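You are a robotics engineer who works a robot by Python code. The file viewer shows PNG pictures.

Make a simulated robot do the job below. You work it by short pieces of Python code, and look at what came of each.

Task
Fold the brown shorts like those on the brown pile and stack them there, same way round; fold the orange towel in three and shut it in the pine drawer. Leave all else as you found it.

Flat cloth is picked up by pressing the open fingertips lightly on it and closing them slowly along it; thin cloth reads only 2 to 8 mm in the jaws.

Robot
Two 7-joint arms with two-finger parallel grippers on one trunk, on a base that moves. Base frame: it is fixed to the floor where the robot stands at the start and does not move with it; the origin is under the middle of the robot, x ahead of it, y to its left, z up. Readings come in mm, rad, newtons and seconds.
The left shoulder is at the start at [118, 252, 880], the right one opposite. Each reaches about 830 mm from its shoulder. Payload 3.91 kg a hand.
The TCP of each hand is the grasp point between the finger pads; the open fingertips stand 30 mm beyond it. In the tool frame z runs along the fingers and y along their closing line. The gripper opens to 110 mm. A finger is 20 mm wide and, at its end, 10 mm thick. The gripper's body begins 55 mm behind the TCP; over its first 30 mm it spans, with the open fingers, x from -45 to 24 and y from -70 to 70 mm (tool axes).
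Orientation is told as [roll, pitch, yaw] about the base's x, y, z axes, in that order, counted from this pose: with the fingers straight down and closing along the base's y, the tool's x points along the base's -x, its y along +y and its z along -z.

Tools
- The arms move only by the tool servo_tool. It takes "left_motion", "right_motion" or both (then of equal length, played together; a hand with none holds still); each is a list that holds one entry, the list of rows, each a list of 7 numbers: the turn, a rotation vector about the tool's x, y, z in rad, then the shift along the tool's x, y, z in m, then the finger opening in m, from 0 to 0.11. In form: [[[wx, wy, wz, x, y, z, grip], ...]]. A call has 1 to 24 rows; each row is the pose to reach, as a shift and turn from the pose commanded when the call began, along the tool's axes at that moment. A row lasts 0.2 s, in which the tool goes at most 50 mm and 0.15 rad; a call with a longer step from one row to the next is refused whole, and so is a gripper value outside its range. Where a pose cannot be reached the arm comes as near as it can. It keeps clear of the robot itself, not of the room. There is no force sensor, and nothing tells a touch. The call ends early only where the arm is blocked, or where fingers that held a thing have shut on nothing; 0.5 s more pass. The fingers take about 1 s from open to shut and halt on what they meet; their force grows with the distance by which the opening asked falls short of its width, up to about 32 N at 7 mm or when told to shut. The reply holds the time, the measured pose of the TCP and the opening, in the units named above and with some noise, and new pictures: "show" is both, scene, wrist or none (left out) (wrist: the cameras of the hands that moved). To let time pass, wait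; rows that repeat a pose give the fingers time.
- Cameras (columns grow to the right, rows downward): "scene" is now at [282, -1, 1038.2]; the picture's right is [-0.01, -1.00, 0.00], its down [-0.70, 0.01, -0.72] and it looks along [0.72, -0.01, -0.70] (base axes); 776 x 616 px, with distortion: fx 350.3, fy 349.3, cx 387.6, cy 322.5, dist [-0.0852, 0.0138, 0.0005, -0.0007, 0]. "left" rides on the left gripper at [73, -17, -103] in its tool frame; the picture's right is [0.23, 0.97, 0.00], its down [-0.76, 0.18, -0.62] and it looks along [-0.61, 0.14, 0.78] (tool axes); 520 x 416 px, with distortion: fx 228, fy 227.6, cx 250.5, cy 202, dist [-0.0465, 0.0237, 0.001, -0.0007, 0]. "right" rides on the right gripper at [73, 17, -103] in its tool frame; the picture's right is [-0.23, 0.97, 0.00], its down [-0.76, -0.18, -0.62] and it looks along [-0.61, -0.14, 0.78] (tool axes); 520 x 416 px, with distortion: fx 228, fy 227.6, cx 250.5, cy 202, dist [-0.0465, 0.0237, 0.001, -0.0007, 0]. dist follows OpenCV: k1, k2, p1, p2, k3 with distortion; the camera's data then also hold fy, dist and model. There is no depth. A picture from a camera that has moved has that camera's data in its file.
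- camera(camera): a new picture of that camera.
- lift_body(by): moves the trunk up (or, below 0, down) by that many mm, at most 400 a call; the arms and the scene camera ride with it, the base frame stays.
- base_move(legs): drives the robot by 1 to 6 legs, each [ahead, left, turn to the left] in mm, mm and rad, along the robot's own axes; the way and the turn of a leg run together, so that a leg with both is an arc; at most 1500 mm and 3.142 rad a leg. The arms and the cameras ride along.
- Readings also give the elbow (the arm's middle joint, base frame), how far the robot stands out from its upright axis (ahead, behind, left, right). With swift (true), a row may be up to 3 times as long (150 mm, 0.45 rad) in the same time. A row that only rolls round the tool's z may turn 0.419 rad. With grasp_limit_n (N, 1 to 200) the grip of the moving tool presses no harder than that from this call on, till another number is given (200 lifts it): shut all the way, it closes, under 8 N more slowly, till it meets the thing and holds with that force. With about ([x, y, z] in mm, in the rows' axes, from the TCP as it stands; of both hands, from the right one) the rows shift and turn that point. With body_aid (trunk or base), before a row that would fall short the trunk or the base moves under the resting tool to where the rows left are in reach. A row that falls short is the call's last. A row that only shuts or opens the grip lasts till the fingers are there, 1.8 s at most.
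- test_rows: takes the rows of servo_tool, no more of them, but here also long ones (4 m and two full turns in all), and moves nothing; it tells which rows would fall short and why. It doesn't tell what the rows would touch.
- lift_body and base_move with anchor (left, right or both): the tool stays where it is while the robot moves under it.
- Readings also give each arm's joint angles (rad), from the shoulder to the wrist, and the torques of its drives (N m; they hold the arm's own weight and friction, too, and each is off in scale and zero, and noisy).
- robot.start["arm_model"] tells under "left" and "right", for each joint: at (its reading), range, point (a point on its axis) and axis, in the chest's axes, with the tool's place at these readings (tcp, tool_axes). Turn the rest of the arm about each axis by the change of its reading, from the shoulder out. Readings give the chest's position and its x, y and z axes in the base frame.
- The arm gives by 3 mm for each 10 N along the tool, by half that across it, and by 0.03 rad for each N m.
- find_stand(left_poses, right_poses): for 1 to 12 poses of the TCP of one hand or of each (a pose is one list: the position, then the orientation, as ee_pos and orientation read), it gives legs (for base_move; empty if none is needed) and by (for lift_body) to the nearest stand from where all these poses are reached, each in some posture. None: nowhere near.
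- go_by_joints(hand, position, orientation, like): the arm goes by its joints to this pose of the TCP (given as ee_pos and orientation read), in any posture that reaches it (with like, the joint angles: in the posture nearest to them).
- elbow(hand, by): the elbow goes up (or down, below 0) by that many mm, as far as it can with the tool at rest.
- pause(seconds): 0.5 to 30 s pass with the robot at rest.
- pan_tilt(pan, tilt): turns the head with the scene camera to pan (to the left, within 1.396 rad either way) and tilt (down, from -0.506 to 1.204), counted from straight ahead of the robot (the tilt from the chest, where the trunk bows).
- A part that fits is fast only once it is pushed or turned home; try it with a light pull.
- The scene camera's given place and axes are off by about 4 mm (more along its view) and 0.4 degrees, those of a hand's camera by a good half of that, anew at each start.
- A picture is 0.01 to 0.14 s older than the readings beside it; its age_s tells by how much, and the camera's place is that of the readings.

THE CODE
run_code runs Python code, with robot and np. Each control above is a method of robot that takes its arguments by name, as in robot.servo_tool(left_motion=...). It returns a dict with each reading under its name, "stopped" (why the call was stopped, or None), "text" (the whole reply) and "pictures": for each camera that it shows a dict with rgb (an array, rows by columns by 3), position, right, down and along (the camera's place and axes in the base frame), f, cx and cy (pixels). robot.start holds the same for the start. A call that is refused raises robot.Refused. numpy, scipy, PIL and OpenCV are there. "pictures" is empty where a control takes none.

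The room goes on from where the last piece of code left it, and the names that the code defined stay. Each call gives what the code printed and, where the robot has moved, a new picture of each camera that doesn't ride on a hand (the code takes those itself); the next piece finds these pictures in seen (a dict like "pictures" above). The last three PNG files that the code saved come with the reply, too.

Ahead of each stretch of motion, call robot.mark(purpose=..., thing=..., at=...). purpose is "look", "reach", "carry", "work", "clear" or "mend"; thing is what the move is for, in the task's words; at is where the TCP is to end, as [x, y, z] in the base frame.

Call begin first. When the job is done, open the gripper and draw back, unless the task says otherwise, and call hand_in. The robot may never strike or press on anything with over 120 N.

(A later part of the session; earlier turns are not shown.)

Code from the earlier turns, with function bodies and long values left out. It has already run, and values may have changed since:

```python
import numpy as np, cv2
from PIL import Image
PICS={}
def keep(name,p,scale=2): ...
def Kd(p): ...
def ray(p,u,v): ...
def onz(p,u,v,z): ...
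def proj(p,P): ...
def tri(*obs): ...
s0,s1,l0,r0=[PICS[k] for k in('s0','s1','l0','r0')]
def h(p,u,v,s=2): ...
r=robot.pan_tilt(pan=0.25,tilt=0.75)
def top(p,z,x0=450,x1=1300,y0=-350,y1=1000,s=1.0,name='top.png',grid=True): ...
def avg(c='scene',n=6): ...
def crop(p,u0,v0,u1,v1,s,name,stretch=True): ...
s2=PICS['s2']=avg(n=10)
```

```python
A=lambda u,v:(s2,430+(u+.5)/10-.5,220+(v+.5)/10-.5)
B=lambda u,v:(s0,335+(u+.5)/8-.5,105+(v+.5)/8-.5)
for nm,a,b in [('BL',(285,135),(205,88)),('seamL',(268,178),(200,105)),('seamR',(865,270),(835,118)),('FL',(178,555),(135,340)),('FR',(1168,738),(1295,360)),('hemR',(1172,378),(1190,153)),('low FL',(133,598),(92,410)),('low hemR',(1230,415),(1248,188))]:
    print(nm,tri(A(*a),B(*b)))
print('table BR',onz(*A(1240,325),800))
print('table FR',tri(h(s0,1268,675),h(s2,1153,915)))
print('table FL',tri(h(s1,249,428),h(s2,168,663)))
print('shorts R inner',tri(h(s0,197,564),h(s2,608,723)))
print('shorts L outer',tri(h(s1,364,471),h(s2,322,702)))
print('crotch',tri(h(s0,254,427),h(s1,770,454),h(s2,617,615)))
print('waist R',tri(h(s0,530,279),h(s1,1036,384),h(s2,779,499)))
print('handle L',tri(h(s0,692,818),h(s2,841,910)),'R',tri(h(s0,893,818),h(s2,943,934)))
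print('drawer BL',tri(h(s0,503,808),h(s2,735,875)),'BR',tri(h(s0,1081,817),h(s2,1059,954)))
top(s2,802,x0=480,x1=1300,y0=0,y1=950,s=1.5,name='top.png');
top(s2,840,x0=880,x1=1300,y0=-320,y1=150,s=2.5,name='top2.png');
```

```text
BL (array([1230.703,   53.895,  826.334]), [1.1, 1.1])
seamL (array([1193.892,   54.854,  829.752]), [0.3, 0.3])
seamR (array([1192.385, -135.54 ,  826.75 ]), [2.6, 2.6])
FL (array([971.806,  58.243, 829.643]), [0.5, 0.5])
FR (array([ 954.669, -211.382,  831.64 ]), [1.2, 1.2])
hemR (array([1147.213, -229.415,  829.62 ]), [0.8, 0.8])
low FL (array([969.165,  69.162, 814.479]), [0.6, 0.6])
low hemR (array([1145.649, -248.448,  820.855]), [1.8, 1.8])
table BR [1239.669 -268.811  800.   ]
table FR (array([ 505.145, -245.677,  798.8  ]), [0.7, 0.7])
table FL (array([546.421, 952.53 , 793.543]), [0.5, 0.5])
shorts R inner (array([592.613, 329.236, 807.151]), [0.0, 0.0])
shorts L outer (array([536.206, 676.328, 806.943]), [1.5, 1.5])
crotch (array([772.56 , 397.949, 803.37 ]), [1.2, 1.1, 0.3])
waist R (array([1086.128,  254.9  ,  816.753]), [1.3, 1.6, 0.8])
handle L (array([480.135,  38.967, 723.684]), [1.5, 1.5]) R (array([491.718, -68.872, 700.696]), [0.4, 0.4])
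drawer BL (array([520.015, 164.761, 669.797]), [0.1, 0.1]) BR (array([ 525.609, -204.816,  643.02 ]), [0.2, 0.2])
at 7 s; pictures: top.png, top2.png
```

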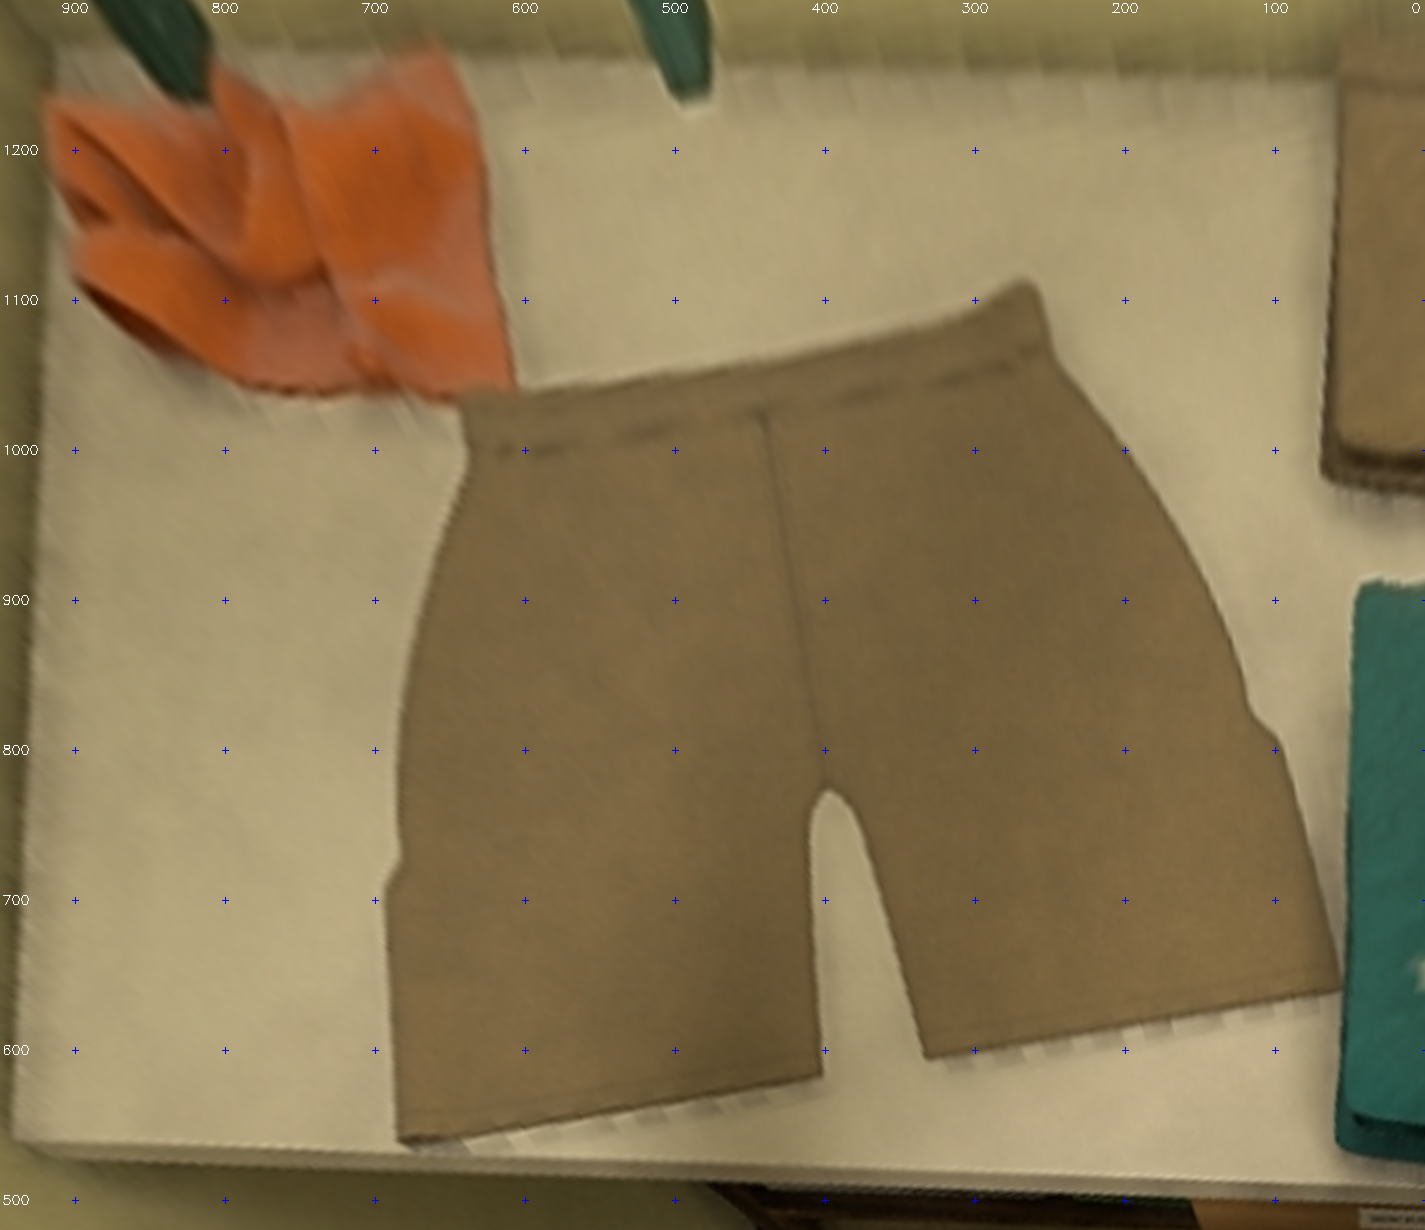

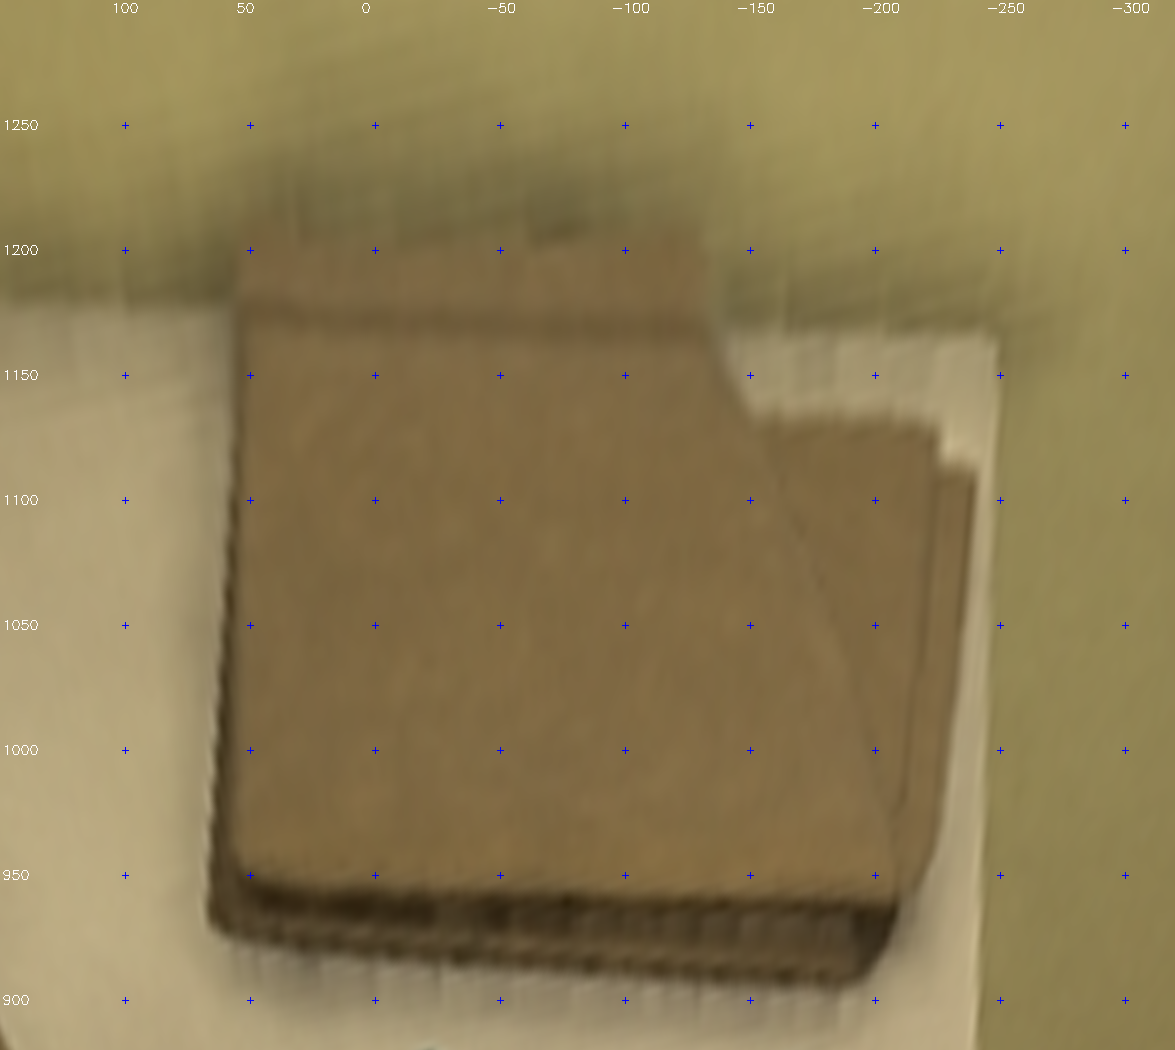

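```python
robot.mark(purpose='look',thing='room between the base and the table',at=[552,252,1217])
r=robot.pan_tilt(pan=0.0,tilt=1.2)
keep('s3',r['pictures']['scene'])
print({kk:vv for kk,vv in r['pictures']['scene'].items() if kk!='rgb'})
for c in ['left','right']:
    keep(c[0]+'3',avg(c,4))
```

```text
{'position': array([ 119. ,   -0.1, 1372.3]), 'right': array([-0.001, -1.   ,  0.   ]), 'down': array([-0.932,  0.001, -0.363]), 'along': array([ 0.363, -0.   , -0.932]), 'f': 350.3, 'cx': 387.6, 'cy': 322.5, 'fy': 349.3, 'dist': array([-0.085,  0.014,  0.001, -0.001,  0.   ]), 'model': 'radial', 'age_s': 0.021}
at 9 s; pictures: scene, s3.png, l3.png, r3.png
```

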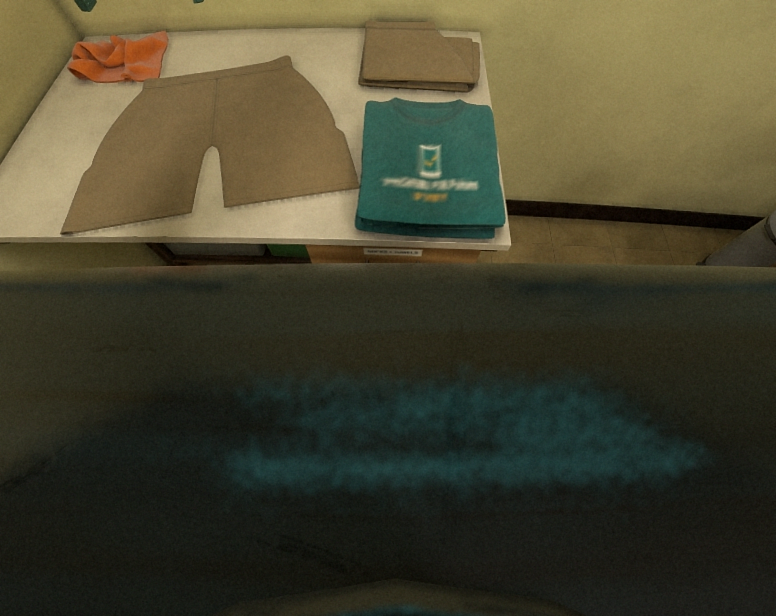

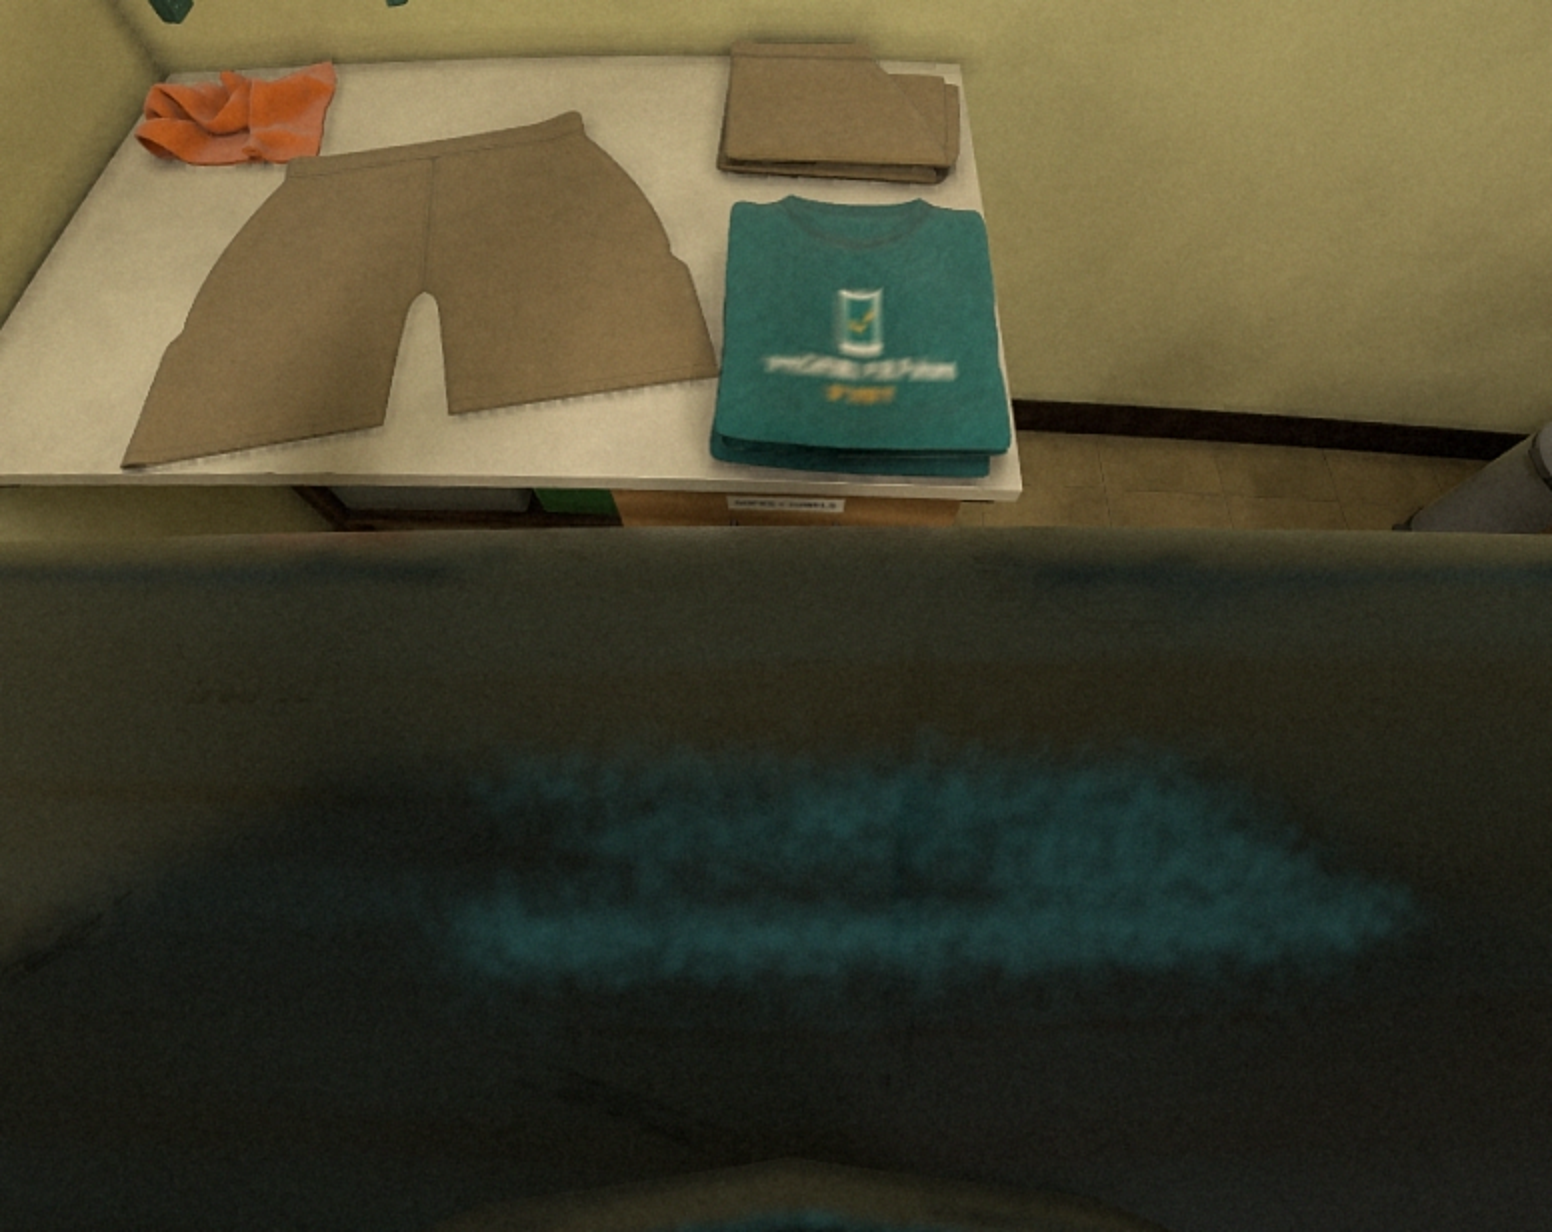

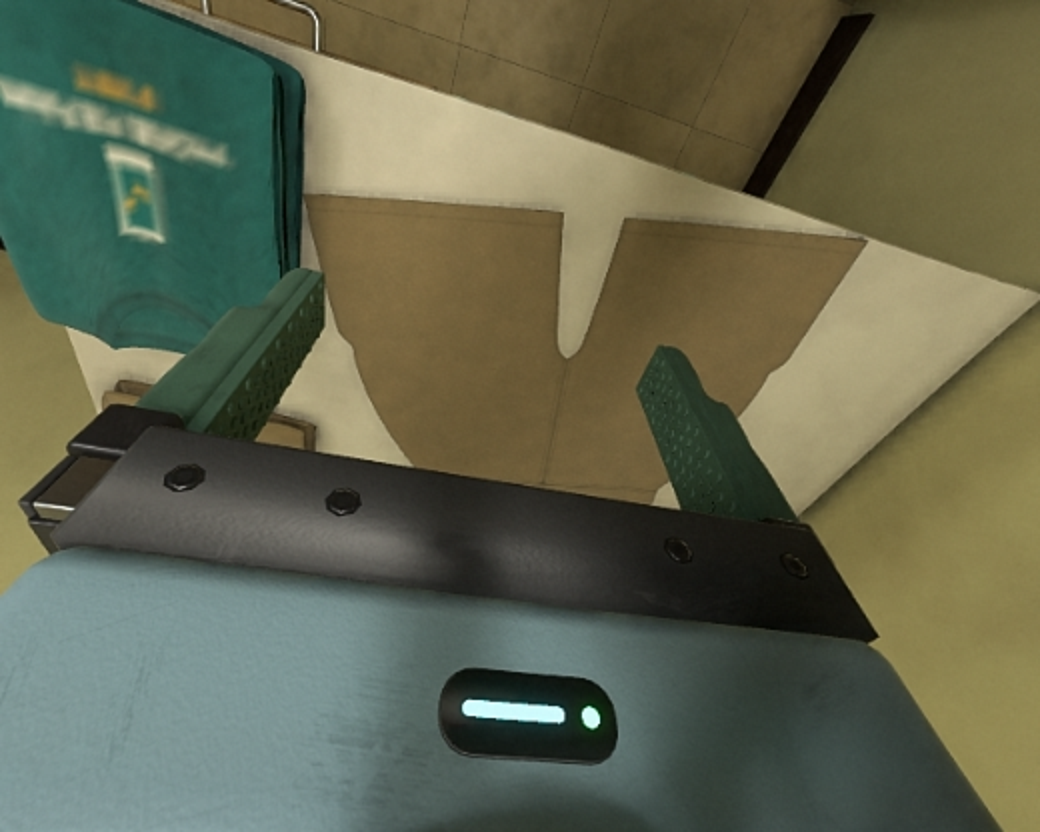

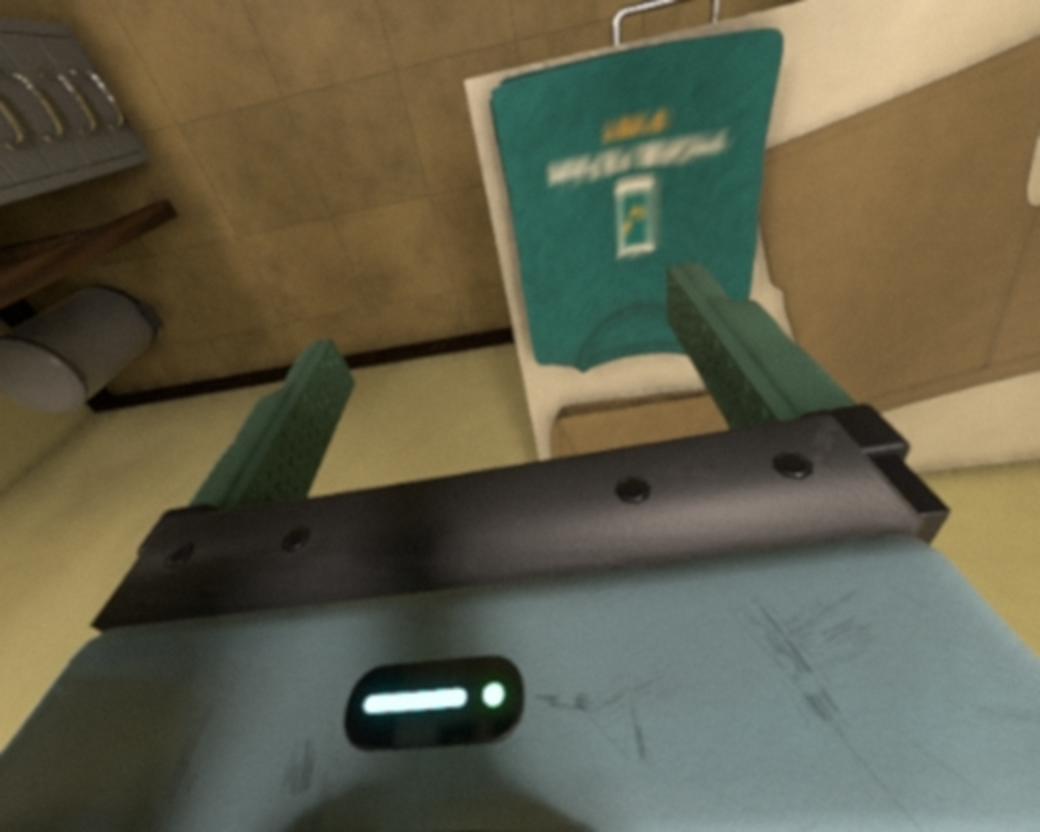

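```python
def fs(l=None,r=None):
    kw={}
    if l is not None: kw['left_poses']=l
    if r is not None: kw['right_poses']=r
    o=robot.find_stand(**kw); return o['legs'],o['by']
for P in [[1200,-700,830],[1200,-1000,830],[700,-1500,830],[0,-1800,830],[-1200,0,830],[1100,300,830],[1130,300,830],[1160,300,830],[1200,300,830],[1000,300,830],[900,300,830],[800,300,830],[700,300,830],[1100,0,830],[1050,0,830],[1000,0,830]]:
    print(P,fs(l=[P+[0,0,0]]))
```

```text
[1200, -700, 830] ([[750.0, -675.0, 0.0]], -100.0)
[1200, -1000, 830] ([[900.0, -825.0, 0.0]], -100.0)
[700, -1500, 830] ([[600.0, -900.0, 0.0], [0.0, 0.0, -1.571]], -300.0)
[0, -1800, 830] (None, None)
[-1200, 0, 830] ([[-825.0, -75.0, 0.0]], 0.0)
[1100, 300, 830] ([[450.0, 75.0, 0.0], [0.0, 0.0, -0.262]], -100.0)
[1130, 300, 830] ([[450.0, 75.0, 0.0], [0.0, 0.0, -0.262]], -100.0)
[1160, 300, 830] ([[450.0, 75.0, 0.0], [0.0, 0.0, -0.262]], -100.0)
[1200, 300, 830] (None, None)
[1000, 300, 830] ([[450.0, 0.0, 0.0]], -100.0)
[900, 300, 830] ([[300.0, 75.0, 0.0]], -200.0)
[800, 300, 830] ([[225.0, 75.0, 0.0]], -100.0)
[700, 300, 830] ([[150.0, 0.0, 0.0]], -100.0)
[1100, 0, 830] ([[600.0, -450.0, 0.0]], -100.0)
[1050, 0, 830] ([[375.0, -75.0, 0.0], [0.0, 0.0, -0.524]], -100.0)
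[1000, 0, 830] ([[450.0, -150.0, 0.0]], -100.0)
at 9 s; pictures: scene
```

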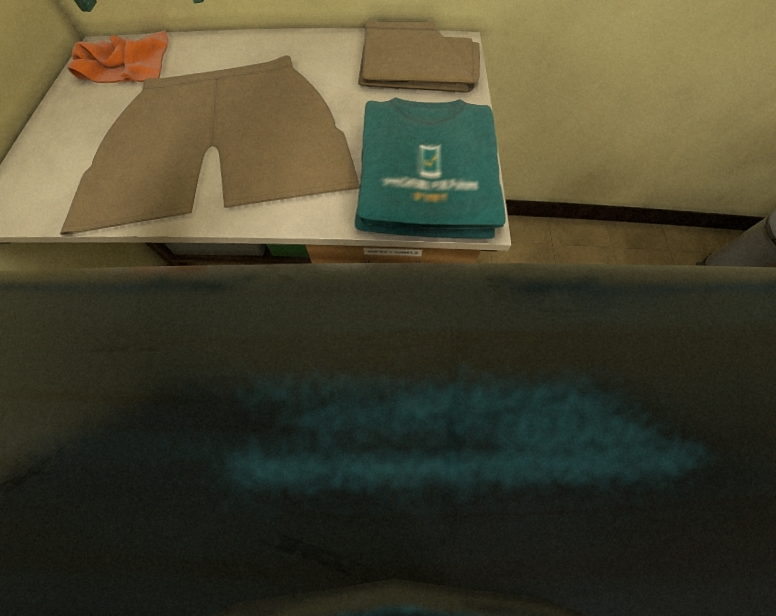

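```python
from scipy.spatial.transform import Rotation as Rot, Slerp
from scipy.optimize import least_squares
R0=np.diag([-1.,1,-1])
def RM(o): return Rot.from_euler('xyz',o).as_matrix()@R0
def RPY(R): return Rot.from_matrix(R@R0).as_euler('xyz')
AM=robot.start['arm_model']
def fk(hand,q):
    m=AM[hand];R=np.eye(3);t=np.zeros(3);pts=[]
    for i in range(7):
        p=np.array(m['point'][i]);a=np.array(m['axis'][i]);a=a/np.linalg.norm(a)
        pts.append(R@p+t)
        Ri=Rot.from_rotvec(a*(q[i]-m['at'][i])).as_matrix()
        t=t+R@(p-Ri@p);R=R@Ri
    return R@np.array(m['tcp'])+t,R@np.array(m['tool_axes']).T,pts
ST=r
for hd in['left','right']:
    p,R,pts=fk(hd,r[hd+'_joint angles']);C=np.array(r['chest axes']).T
    print(C@p+r['chest position'],r[hd+'_ee_pos'],RPY(C@R),r[hd+'_orientation'])
s3,l3,r3=PICS['s3'],PICS['l3'],PICS['r3']
for nm,a in [('L hem outer',[h(s2,322,702),h(s3,121,467),h(l3,867,239)]),('L hem inner',[h(s2,547,718),h(s3,383,425),h(l3,625,218)]),('R hem inner',[h(s2,608,723),h(s3,449,414),h(l3,563,212)]),('R hem outer',[h(s2,857,740),h(s3,716,377),h(l3,304,194)]),('crotch',[h(s2,617,615),h(s3,426,291),h(l3,569,359)]),('waist L',[h(s2,546,493),h(s3,288,161)]),('waist R',[h(s2,779,499),h(s3,580,112)]),('seam mid',[h(s2,657,513),h(s3,435,158),h(l3,543,484)])]:
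    print(nm,tri(*a),[onz(*x,803)[:2] for x in a])
print('table FL',tri(h(s2,168,663),h(l3,1040,292)))
print('table FR',tri(h(s2,1153,915),h(r3,466,78),h(s0,1268,675),h(r0,422,118)))
top(s3,803,x0=480,x1=1300,y0=0,y1=950,s=1.5,name='top.png');
```

```text
[ 551.493  252.271 1217.906] [551.7, 252.0, 1217.3] [ 0.004 -0.005  0.003] [0.005, -0.005, 0.002]
[ 563.096 -221.809 1267.01 ] [563.1, -221.6, 1267.4] [ 0.005  0.007 -0.001] [0.005, 0.005, 0.0]
L hem outer (array([550.562, 699.752, 789.533]), [4.2, 5.1, 2.5]) [array([537.136, 680.577]), array([544.744, 691.171]), array([550.048, 685.379])]
L hem inner (array([595.794, 410.596, 791.043]), [1.7, 2.9, 3.3]) [array([584.871, 402.472]), array([586.664, 405.627]), array([594.896, 403.899])]
R hem inner (array([605.774, 338.795, 793.007]), [2.5, 3.5, 2.3]) [array([595.73 , 331.382]), array([598.499, 336.952]), array([604.845, 335.136])]
R hem outer (array([649.743,  58.258, 794.874]), [2.9, 4.1, 2.5]) [array([641.138,  55.247]), array([641.655,  61.477]), array([649.025,  59.026])]
crotch (array([794.399, 409.077, 786.886]), [3.5, 2.5, 2.3]) [array([772.573, 398.01 ]), array([778.948, 400.255]), array([786.576, 402.315])]
waist L (array([949.828, 585.86 , 859.371]), [1.4, 1.4]) [array([1034.484,  643.299]), array([1039.856,  651.28 ])]
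waist R (array([1042.916,  244.073,  843.944]), [0.8, 0.8]) [array([1107.944,  261.118]), array([1115.236,  262.284])]
seam mid (array([1043.295,  447.712,  792.099]), [4.4, 3.7, 6.2]) [array([1019.862,  438.682]), array([1026.395,  443.369]), array([1037.814,  440.057])]
table FL (array([563.681, 992.658, 765.937]), [1.0, 1.0])
table FR (array([ 503.298, -243.84 ,  801.354]), [1.0, 1.9, 0.8, 1.8])
at 9 s; pictures: top.png
```

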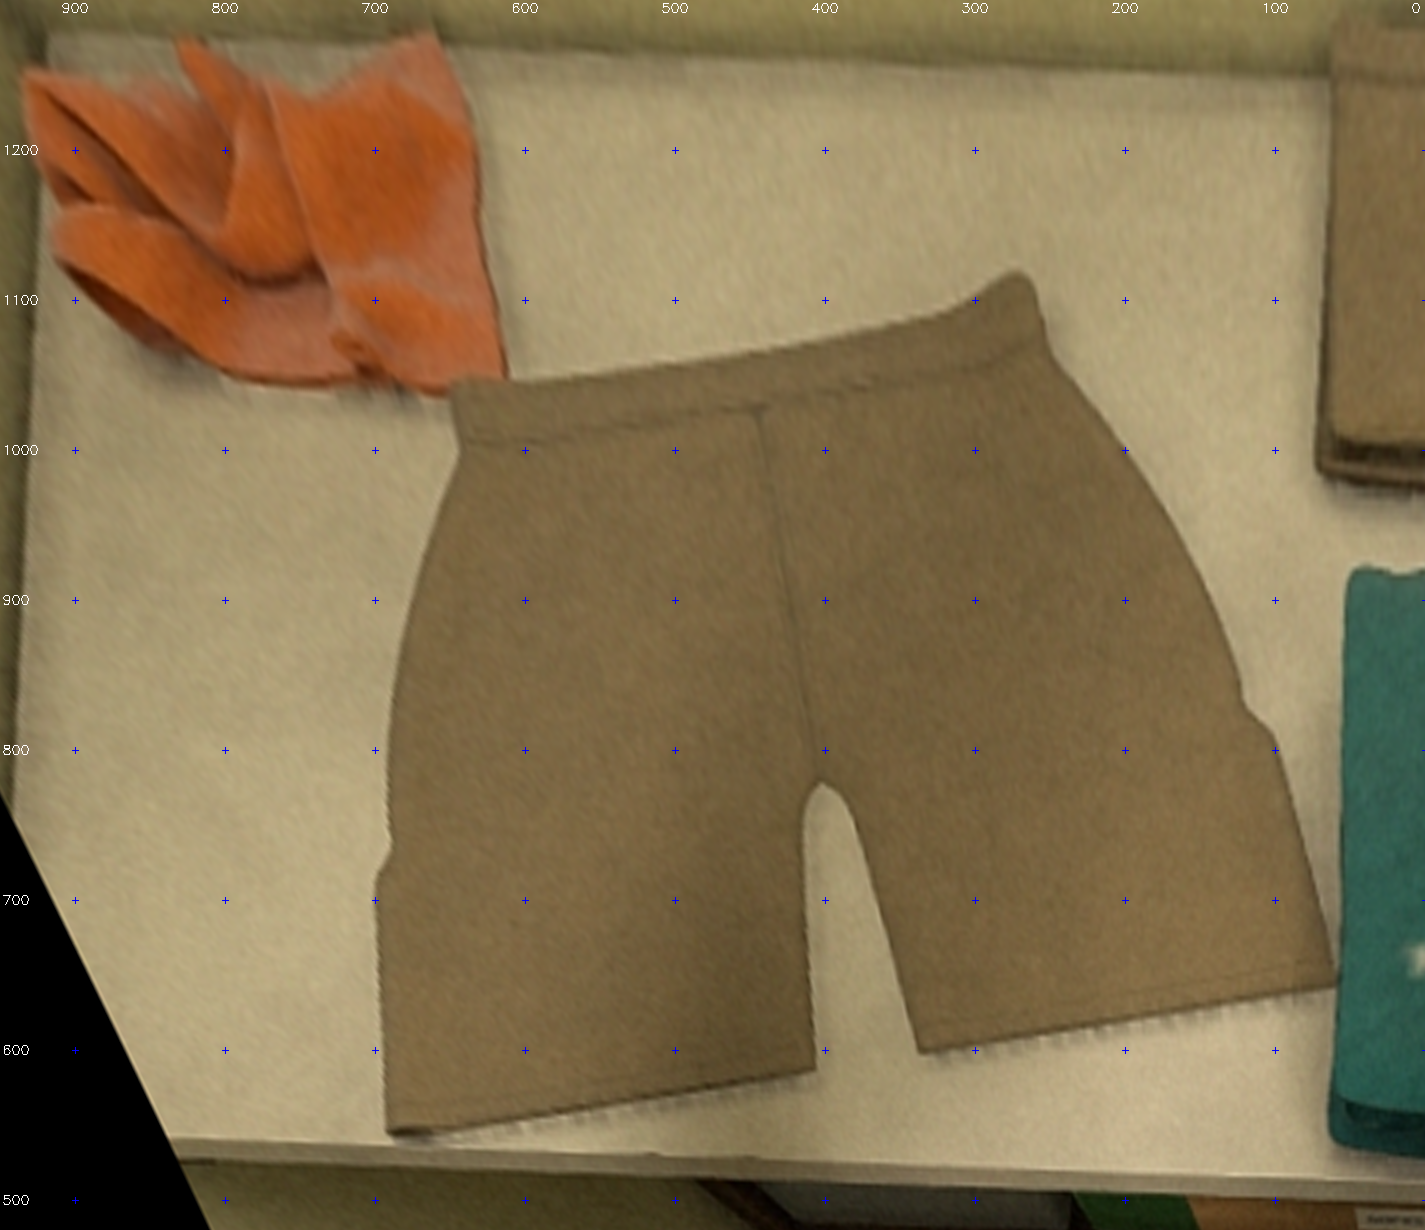

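```python
th=np.radians(9.1);U=np.array([np.cos(th),np.sin(th),0]);V=np.array([-np.sin(th),np.cos(th),0]);C0=np.array([780,401,0.])
def uv(P): P=np.array([P[0],P[1],0.])-C0; return np.array([P@U,P@V])
def xy(u,v,z): return C0+u*U+v*V+[0,0,z]
for nm,P in dict(Lo=(545,686),Ro=(645,58),Li=(589,404),Ri=(600,335),WL=(1038,647),WR=(1105,260),WLs=(1000,641),WRs=(1066,250),notchL=(715,697),notchR=(805,100)).items(): print(nm,uv(P))
N0=xy(-165,300,830);F0=xy(255,185,830);N1=xy(-165,-295,835);F1=xy(255,-180,835)
print(N0,F0,N1,F1)
def pose(P,o): return list(map(float,P))+list(map(float,o))
for tilt in (0,-0.35,-0.6):
  d=np.array([0,0,0.])
  print(tilt,'start',fs(l=[pose(N0,[0,0,th])],r=[pose(F0,[0,tilt,th])]))
  print(tilt,'end',fs(l=[pose(N1,[0,0,th])],r=[pose(F1,[0,tilt,th])]))
  print(tilt,'all',fs(l=[pose(N0,[0,0.4,th]),pose(N1,[0,0.4,th])],r=[pose(F0,[0,tilt,th]),pose(F1,[0,tilt,th])]))
  print(tilt,'all swapped',fs(r=[pose(N0,[0,0.4,th]),pose(N1,[0,0.4,th])],l=[pose(F0,[0,tilt,th]),pose(F1,[0,tilt,th])]))
```

```text
Lo [-186.967  318.58 ]
Ro [-187.549 -317.332]
Li [-188.122   33.17 ]
Ri [-188.173  -36.701]
WL [293.66  202.099]
WR [ 298.609 -190.627]
WLs [255.189 202.185]
WRs [ 258.518 -194.333]
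notchL [-17.367 302.555]
notchR [ -22.92  -301.166]
[569.629 671.128 830.   ] [1002.531  624.002  830.   ] [663.733  83.617 835.   ] [1060.259  263.596  835.   ]
0 start ([[375.0, 600.0, 0.0], [0.0, 0.0, 0.524]], -100.0)
0 end ([[525.0, -300.0, 0.0], [0.0, 0.0, 1.571]], -100.0)
0 all (None, None)
0 all swapped (None, None)
-0.35 start ([[375.0, 600.0, 0.0], [0.0, 0.0, 0.262]], -100.0)
-0.35 end ([[450.0, 225.0, 0.0]], -100.0)
-0.35 all (None, None)
-0.35 all swapped (None, None)
-0.6 start ([[375.0, 450.0, 0.0], [0.0, 0.0, 0.524]], -100.0)
-0.6 end ([[450.0, 225.0, 0.0]], -100.0)
-0.6 all (None, None)
-0.6 all swapped (None, None)
at 9 s; pictures: scene
```

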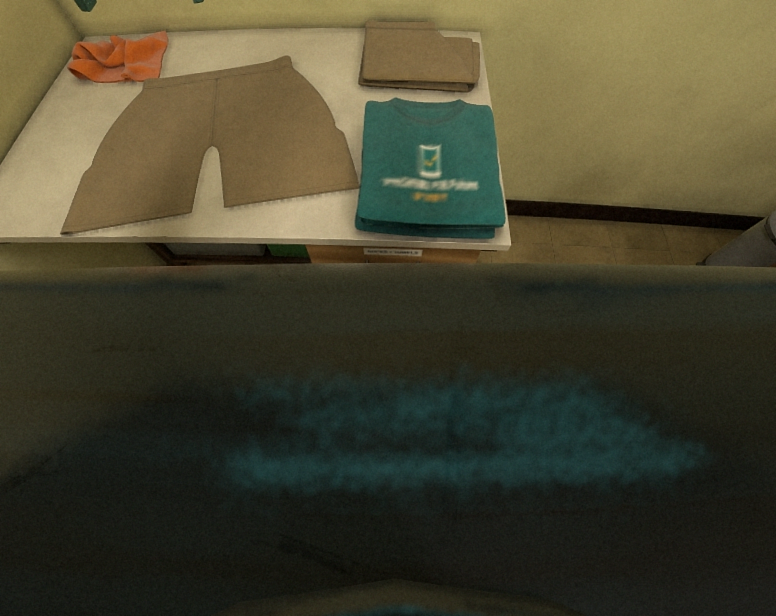

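```python
for a in [h(s1,282,994),h(s1,590,757),h(s0,40,1200),h(s0,222,848),h(s2,300,1078),h(s2,478,815)]: print('left wall foot',onz(*a,0))
for a in [h(s0,1275,692),h(s0,1550,697),h(s2,1150,824),h(s2,1550,905)]: print('back wall foot',onz(*a,0))
robot.mark(purpose='reach',thing='brown shorts',at=[552,252,1117])
r=robot.lift_body(by=-100); ST=r
print(r['text'])
```

```text
left wall foot [238.266 953.329   0.   ]
left wall foot [878.47  928.125   0.   ]
left wall foot [364.591 918.701   0.   ]
left wall foot [865.088 942.249   0.   ]
left wall foot [250.555 951.191  -0.   ]
left wall foot [854.643 929.107   0.   ]
back wall foot [ 1204.257 -1051.171     0.   ]
back wall foot [ 1175.419 -1702.845     0.   ]
back wall foot [1218.619 -617.92     0.   ]
back wall foot [ 1197.147 -1530.826     0.   ]
time_s: 10.4
left_ee_pos: [550.6, 252.3, 1119.6]
left_orientation: [0.005, -0.003, 0.002]
left_grip_width: 109.9
left_joint angles: [2.278, 0.663, -1.265, 1.442, 1.677, -2.014, 0.826]
left_joint torques: [18.32, -0.67, 6.57, -1.53, -0.12, -0.18, -0.05]
left_elbow: [340.9, 435.1, 1175.1]
right_ee_pos: [562.3, -221.4, 1169.0]
right_orientation: [0.007, 0.003, -0.002]
right_grip_width: 109.9
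right_joint angles: [2.442, 0.538, -1.393, 1.251, 1.782, -2.007, 0.792]
right_joint torques: [17.68, -1.92, 6.65, -1.57, -0.02, -0.09, -0.13]
right_elbow: [348.0, -397.1, 1223.0]
trunk travel left (down, up): [-374.0, 140.0]
robot x, y, heading: [1.5, -2.6, 0.001]
stands out: [620.0, 300.0, 510.0, 470.0]
chest position: [51.1, -0.2, 1119.9]
chest axes: [[0.8749, 0.0, -0.4844], [0.0, 1.0, 0.0001], [0.4844, -0.0001, 0.8749]]
head pan, tilt: [-0.002, 1.199]
at 10 s; pictures: scene
```

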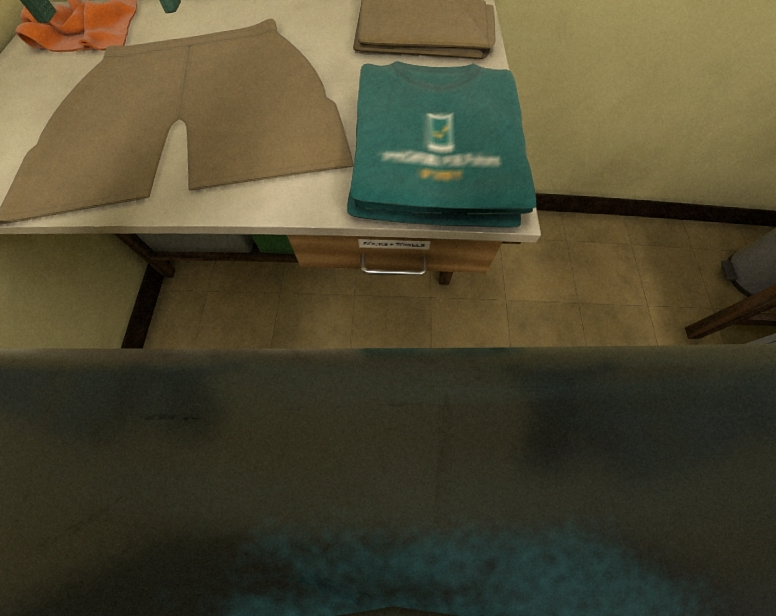

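```python
from scipy.interpolate import PchipInterpolator
CMD={}
def sync(r,hands=('left','right'),grip=False):
    global ST; ST=r
    for hd in hands:
        g=CMD[hd][2] if hd in CMD and not grip else min(110,r[hd+'_grip_width'])
        CMD[hd]=(np.array(r[hd+'_ee_pos'],float),RM(r[hd+'_orientation']),g)
sync(ST); CMD['left']=CMD['left'][:2]+(110,);CMD['right']=CMD['right'][:2]+(110,)
def torow(c,ps):
    p0,Rr,_=c;p,R,g=ps
    return list(map(float,np.r_[Rot.from_matrix(Rr.T@R).as_rotvec(),Rr.T@(p-p0)/1000,np.clip(g,0,110)/1000]))
def Rz(a): return Rot.from_euler('z',a).as_matrix()
def virt(B,ps):
    c=ST['robot x, y, heading'];M=Rz(c[2]-B[2])
    return (M@(ps[0]-[B[0],B[1],0])+[c[0],c[1],0],M@ps[1],ps[2])
def W(tip,o,g):
    "pose from the place of the fingertips"
    R=RM(o) if len(np.shape(o))==1 else o
    return (np.array(tip,float)-30*R[:,2],R,g)
def tip(ps): return ps[0]+30*ps[1][:,2]
def test(L=None,Rr=None,B=None):
    kw={}
    for hd,x in(('left',L),('right',Rr)):
        if x: kw[hd+'_motion']=[[torow(CMD[hd],virt(B,p) if B is not None else p) for p in x]]
    return robot.test_rows(**kw)['text']
def wristd(hd,ps,B):
    ps=virt(B,ps);C=np.array(ST['chest axes']).T
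    sh=C@np.array(AM[hd]['point'][1])+ST['chest position']
    return round(float(np.linalg.norm(ps[0]-190*ps[1][:,2]-sh)))
for B0,B1,t in [((400,350,0.5),(400,20,0.5),-0.6),((400,330,0.6),(400,0,0.6),-0.6),((420,380,0.4),(420,80,0.4),-0.6),((420,400,0.3),(420,120,0.3),-0.6)]:
    L=[W(xy(-165,290,900),[0,0,th],44),W(xy(-165,290,800),[0,0,th],44),W(xy(-165,250,930),[0,0,th],0),W(xy(-165,160,1030),[0,0,th],0)]
    Rr=[W(xy(255,175,900),[0,t,th],44),W(xy(255,175,800),[0,t,th],44),W(xy(255,160,860),[0,t,th],0),W(xy(255,140,900),[0,t,th],0)]
    print(B0,[wristd('left',p,B0) for p in L],[wristd('right',p,B0) for p in Rr]);print(test(L,Rr,B0))
    L=[W(xy(-165,-160,1030),[0,0,th],0),W(xy(-165,-250,930),[0,0,th],0),W(xy(-165,-290,815),[0,0,th],0)]
    Rr=[W(xy(255,-140,900),[0,t,th],0),W(xy(255,-160,860),[0,t,th],0),W(xy(255,-175,815),[0,t,th],0)]
    print(B1,[wristd('left',p,B1) for p in L],[wristd('right',p,B1) for p in Rr]);print(test(L,Rr,B1))
```

```text
(400, 350, 0.5) [241, 257, 244, 299] [528, 543, 521, 504]
left hand would fall short: row 1, 2, 3, 4 (row 1: joint 4 at its end (1 is at the shoulder); short by 21.0 mm and 0.017 rad; the last pose is in reach with the trunk moved by 100.0 mm; with body_aid the robot looks for a place from which the rows are in reach)
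(400, 20, 0.5) [341, 354, 383] [573, 563, 561]
left hand would fall short: row 1 (row 1: the arm would meet the robot's body; short by 4.0 mm and 0.0 rad; another posture of the arm reaches the last pose; with body_aid the robot looks for a place from which the rows are in reach)
(400, 330, 0.6) [272, 287, 272, 316] [519, 534, 512, 494]
left hand would fall short: row 4 (row 4: the arm would meet the robot's body; short by 53.0 mm and 0.0 rad; the last pose is in reach with the trunk moved by 50.0 mm; with body_aid the robot looks for a place from which the rows are in reach)
(400, 0, 0.6) [360, 367, 393] [563, 553, 550]
every row is in reach
(420, 380, 0.4) [190, 210, 199, 273] [517, 532, 511, 493]
left hand would fall short: row 1, 2, 3, 4 (row 1: joint 4 at its end (1 is at the shoulder); short by 80.0 mm and 0.052 rad; no clear posture reaches the last pose from here; it does with the base -100.0 mm ahead and 0.0 to the left; with body_aid the robot looks for a place from which the rows are in reach)
(420, 80, 0.4) [320, 349, 384] [539, 531, 529]
left hand would fall short: row 1, 2, 3 (row 1: the arm would meet the robot's body; short by 66.0 mm and 0.052 rad; another posture of the arm reaches the last pose; with body_aid the robot looks for a place from which the rows are in reach)
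(420, 400, 0.3) [162, 185, 178, 264] [526, 541, 519, 503]
left hand would fall short: row 1, 2, 3, 4 (row 1: joint 4 at its end (1 is at the shoulder); short by 108.0 mm and 0.035 rad; no clear posture reaches the last pose from here; it does with the base 0.0 mm ahead and -100.0 to the left and the trunk moved by -300.0; with body_aid the robot looks for a place from which the rows are in reach)
(420, 120, 0.3) [319, 357, 396] [535, 527, 527]
left hand would fall short: row 1, 2, 3 (row 1: the arm would meet the robot's body; short by 85.0 mm and 0.035 rad; another posture of the arm reaches the last pose; with body_aid the robot looks for a place from which the rows are in reach)
at 10 s; pictures: scene
```

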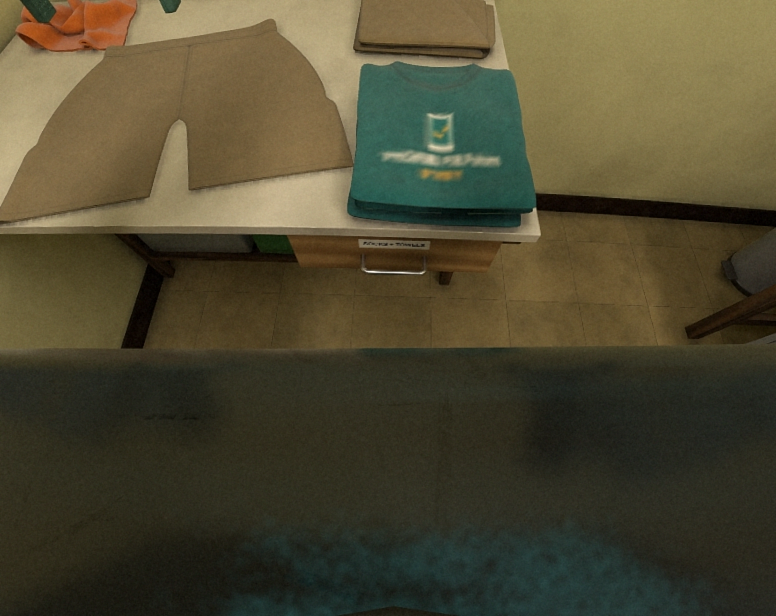

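```python
for B0,t,tl in [((340,300,0.6),-0.6,0.25),((350,280,0.6),-0.6,0.25),((340,300,0.7),-0.5,0.2),((330,300,0.5),-0.65,0.25)]:
    B1=(B0[0]-260*V[0],B0[1]-260*V[1],B0[2])
    L=[W(xy(-165,290,900),[0,tl,th],44),W(xy(-165,290,800),[0,tl,th],44),W(xy(-163,250,930),[0,tl,th],0),W(xy(-160,130,1040),[0,tl,th],0)]
    Rr=[W(xy(255,175,900),[0,t,th],44),W(xy(255,175,800),[0,t,th],44),W(xy(253,160,860),[0,t,th],0),W(xy(250,130,905),[0,t,th],0)]
    print(B0,[wristd('left',p,B0) for p in L],[wristd('right',p,B0) for p in Rr]);print(test(L,Rr,B0))
    L=[W(xy(-160,-130,1040),[0,tl,th],0),W(xy(-165,-250,930),[0,tl,th],0),W(xy(-165,-290,815),[0,tl,th],0)]
    Rr=[W(xy(250,-130,905),[0,t,th],0),W(xy(255,-160,860),[0,t,th],0),W(xy(255,-175,815),[0.4,t,th],0)]
    print(B1,[wristd('left',p,B1) for p in L],[wristd('right',p,B1) for p in Rr]);print(test(L,Rr,B1))
```

```text
(340, 300, 0.6) [392, 404, 392, 429] [578, 592, 570, 544]
every row is in reach
(np.float64(381.1210974861657), np.float64(43.27241024476302), 0.6) [429, 446, 473] [544, 532, 497]
every row is in reach
(350, 280, 0.6) [390, 402, 387, 419] [589, 602, 580, 553]
every row is in reach
(np.float64(391.1210974861657), np.float64(23.272410244763023), 0.6) [419, 430, 456] [553, 541, 502]
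every row is in reach
(340, 300, 0.7) [408, 419, 407, 442] [565, 577, 557, 532]
every row is in reach
(np.float64(381.1210974861657), np.float64(43.27241024476302), 0.7) [442, 456, 482] [532, 520, 486]
every row is in reach
(330, 300, 0.5) [376, 388, 375, 416] [604, 618, 596, 570]
every row is in reach
(np.float64(371.1210974861657), np.float64(43.27241024476302), 0.5) [416, 435, 463] [570, 559, 524]
every row is in reach
at 10 s; pictures: scene
```

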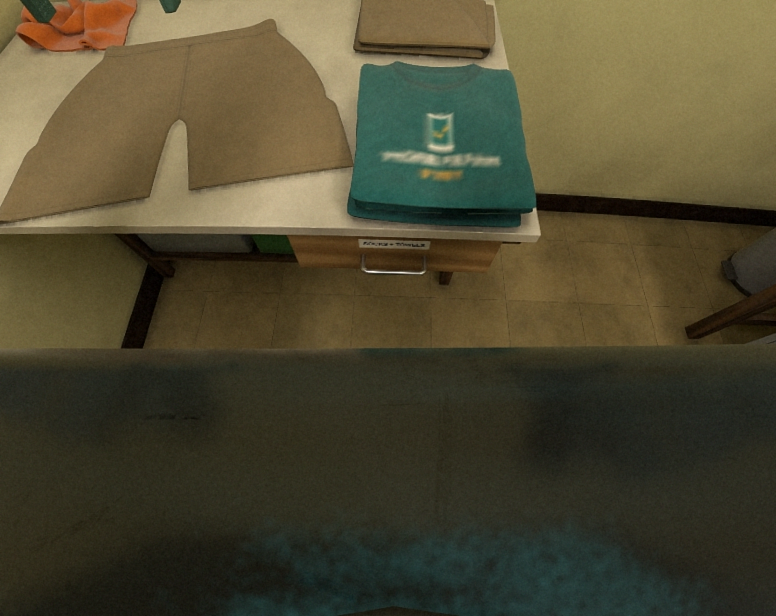

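```python
def interp(paths,step=42,astep=0.125,nmin=None):
    hs=list(paths);m=len(paths[hs[0]])
    full={hd:[CMD[hd]]+list(paths[hd]) for hd in hs}
    T=[0.]
    for i in range(m):
        st=step[i] if hasattr(step,'__len__') else step
        n=0.3
        for hd in hs:
            a,b=full[hd][i],full[hd][i+1]
            n=max(n,np.linalg.norm(b[0]-a[0])/st,np.linalg.norm(Rot.from_matrix(a[1].T@b[1]).as_rotvec())/astep)
        T.append(T[-1]+n)
    T=np.array(T);N=max(int(np.ceil(T[-1]-1e-6)),nmin or 1)
    while True:
        ts=np.linspace(0,T[-1],N+1);ts[-1]=T[-1];out={};ok=True
        for hd in hs:
            f=full[hd]
            P=PchipInterpolator(T,np.array([x[0] for x in f]))(ts)
            Rs=Slerp(T,Rot.from_matrix([x[1] for x in f]))(ts)
            G=np.interp(ts,T,[x[2] for x in f])
            if np.linalg.norm(np.diff(P,axis=0),axis=1).max()>49 or (Rs[:-1].inv()*Rs[1:]).magnitude().max()>0.147: ok=False
            out[hd]=[(P[k],Rs[k].as_matrix(),G[k]) for k in range(1,N+1)]
        if ok: return out
        N+=1
def play(out,show='none',**kw):
    global ST
    N=len(next(iter(out.values())));nc=int(np.ceil(N/24));per=int(np.ceil(N/nc))
    for k in range(0,N,per):
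        a={hd+'_motion':[[torow(CMD[hd],p) for p in out[hd][k:k+per]]] for hd in out}
        if k+per>=N and show!='none': a['show']=show
        r=robot.servo_tool(**a,**kw);ST=r
        for hd in out: CMD[hd]=out[hd][k:k+per][-1]
        extra=[l for l in r['text'].split('\n') if not l.startswith(('time_s','left_','right_','trunk travel','robot x','stands out','chest ','head pan'))]
        if r['stopped'] or extra: print('STOPPED',r['stopped'],extra)
        if r['stopped']:
            sync(r,list(out));break
    rep(list(out));return r
def rep(hs=('left','right')):
    for hd in hs:
        m=(np.array(ST[hd+'_ee_pos']),RM(ST[hd+'_orientation']))
        print('t',ST['time_s'],hd,'tip',tip(m).round(1),'err',(m[0]-CMD[hd][0]).round(1),'rpy',np.array(ST[hd+'_orientation']),'grip',ST[hd+'_grip_width'],'elbow',ST[hd+'_elbow'],'q',ST[hd+'_joint angles'],'tau',ST[hd+'_joint torques'])
def go(L=None,Rr=None,step=42,astep=0.125,nmin=None,show='none',check=True,**kw):
    paths={hd:x for hd,x in(('left',L),('right',Rr)) if x}
    out=interp(paths,step,astep,nmin)
    if check:
        N=len(next(iter(out.values())));idx=sorted(set(np.linspace(0,N-1,min(N,24)).round().astype(int)))
        t=test(*[[out[hd][i] for i in idx] if hd in out else None for hd in('left','right')])
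        if 'every row is in reach' not in t: print('NOT MOVED:',t);return None
    return play(out,show,**kw)
def mark(purpose,thing,ps): robot.mark(purpose=purpose,thing=thing,at=[round(float(x),1) for x in (ps[0] if isinstance(ps,tuple) else ps)])
def leg(B,c=None):
    c=ST['robot x, y, heading'] if c is None else c
    d=Rz(-c[2])[:2,:2]@(np.array(B[:2])-c[:2]);a=B[2]-c[2]
    if abs(a)>1e-4: d=np.linalg.solve(np.array([[np.sin(a),-(1-np.cos(a))],[1-np.cos(a),np.sin(a)]])/a,d)
    return [float(d[0]),float(d[1]),float(a)]
def drive(*Bs,**kw):
    c=ST['robot x, y, heading'];legs=[]
    for B in Bs: legs.append(leg(B,c));c=B
    t0=ST['time_s'];r=robot.base_move(legs=legs,**kw);sync(r)
    extra=[l for l in r['text'].split('\n') if not l.startswith(('time_s','left_','right_','trunk travel','robot x','stands out','chest ','head pan'))]
    print('base',r['robot x, y, heading'],'dt',round(r['time_s']-t0,1),r['stopped'],extra,'chest',r['chest position'],'out',r['stands out']);rep();return r
def head(pan,tilt):
    global ST
    r=robot.pan_tilt(pan=pan,tilt=tilt);ST=r;return r['pictures']['scene']
B0=(350,310,0.65);TL=0.2;TR=-0.55
hl=W(xy(-165,290,960),[0,TL,th],44);hr=W(xy(235,175,960),[0,TR,th],44)
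mark('reach','brown shorts',hl)
r=go([virt(B0,hl)],[virt(B0,hr)])
print(ST['stands out'],ST['chest position'])
e=np.array(ST['left_elbow']);print('left elbow at stand',Rz(B0[2])@e+[B0[0],B0[1],0])
```

```text
STOPPED None ["left joints allow a turn about the tool's z of: [4.014, -2.443]", "right joints allow a turn about the tool's z of: [1.571, -4.538]"]
t 12.1 left tip [391.4 143.8 957.3] err [ 1.2  0.3 -2.7] rpy [ 0.003  0.195 -0.494] grip 43.7 elbow [353.2, 422.0, 1159.9] q [2.246, 0.623, -1.571, 2.039, 1.894, -1.717, 0.935] tau [15.43, -0.27, 8.04, -2.52, 0.23, -0.39, -0.02]
t 12.1 right tip [ 689.4 -146.5  958.8] err [ 0.6 -0.3 -1.2] rpy [-0.004 -0.548 -0.485] grip 44.0 elbow [390.2, -328.1, 1165.9] q [2.264, 0.316, -1.768, 1.309, 1.23, -1.44, 1.511] tau [19.62, 0.14, 7.72, -2.02, -0.72, 0.05, -0.14]
[710.0, 300.0, 480.0, 400.0] [51.4, 0.2, 1120.7]
left elbow at stand [ 375.788  859.699 1159.9  ]
at 12 s; pictures: scene
```

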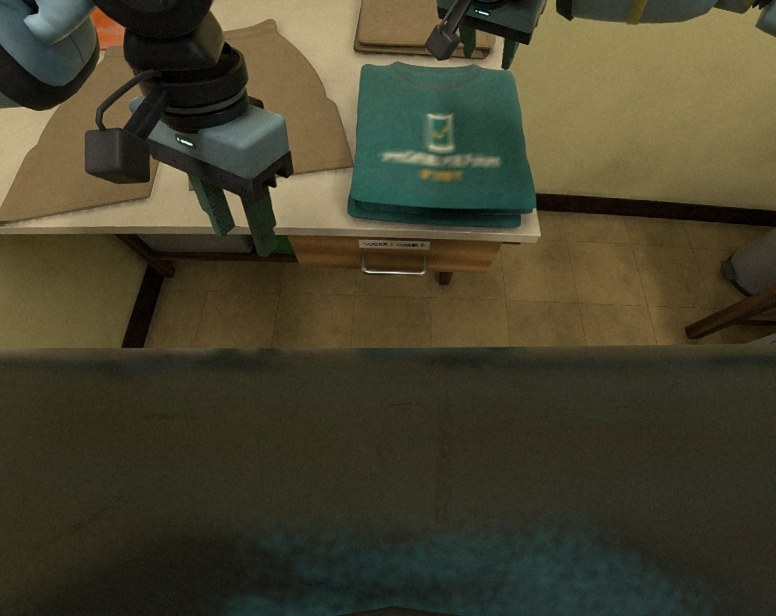

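```python
import builtins
_SK=('time_s','left_','right_','trunk travel','robot x','stands out','chest ','head pan','left joints allow','right joints allow')
def extras(r): return [l for l in r['text'].split('\n') if not l.startswith(_SK)]
def play(out,show='none',**kw):
    global ST
    N=len(next(iter(out.values())));nc=int(np.ceil(N/24));per=int(np.ceil(N/nc))
    for k in range(0,N,per):
        a={hd+'_motion':[[torow(CMD[hd],p) for p in out[hd][k:k+per]]] for hd in out}
        if k+per>=N and show!='none': a['show']=show
        r=robot.servo_tool(**a,**kw);ST=r
        for hd in out: CMD[hd]=out[hd][k:k+per][-1]
        if r['stopped'] or extras(r): print('STOPPED',r['stopped'],extras(r))
        if r['stopped']:
            sync(r,list(out));break
    rep(list(out));return r
B0=(355,288,0.62)
mark('reach','brown shorts',hl)
r=drive(B0)
keep('s4',head(-0.25,1.0))
keep('l4',avg('left',4));keep('r4',avg('right',4))
```

```text
base [362.1, 290.6, 0.604] dt 3.2 None [] chest [402.8, 319.2, 1120.8] out [710.0, 300.0, 480.0, 400.0]
t 15.3 left tip [600.5 631.1 957.2] err [0. 0. 0.] rpy [0.002 0.196 0.112] grip 43.7 elbow [410.1, 837.0, 1159.8] q [2.246, 0.623, -1.571, 2.039, 1.895, -1.717, 0.937] tau [16.44, -0.83, 7.65, -2.22, 0.17, -0.44, -0.02]
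t 15.3 right tip [1010.5  561.1  957.8] err [0. 0. 0.] rpy [-0.004 -0.547  0.122] grip 44.0 elbow [867.9, 241.0, 1166.1] q [2.264, 0.319, -1.766, 1.312, 1.23, -1.44, 1.511] tau [19.83, -0.09, 7.66, -2.4, -0.6, -0.03, -0.11]
at 16 s; pictures: scene, s4.png, l4.png, r4.png
```

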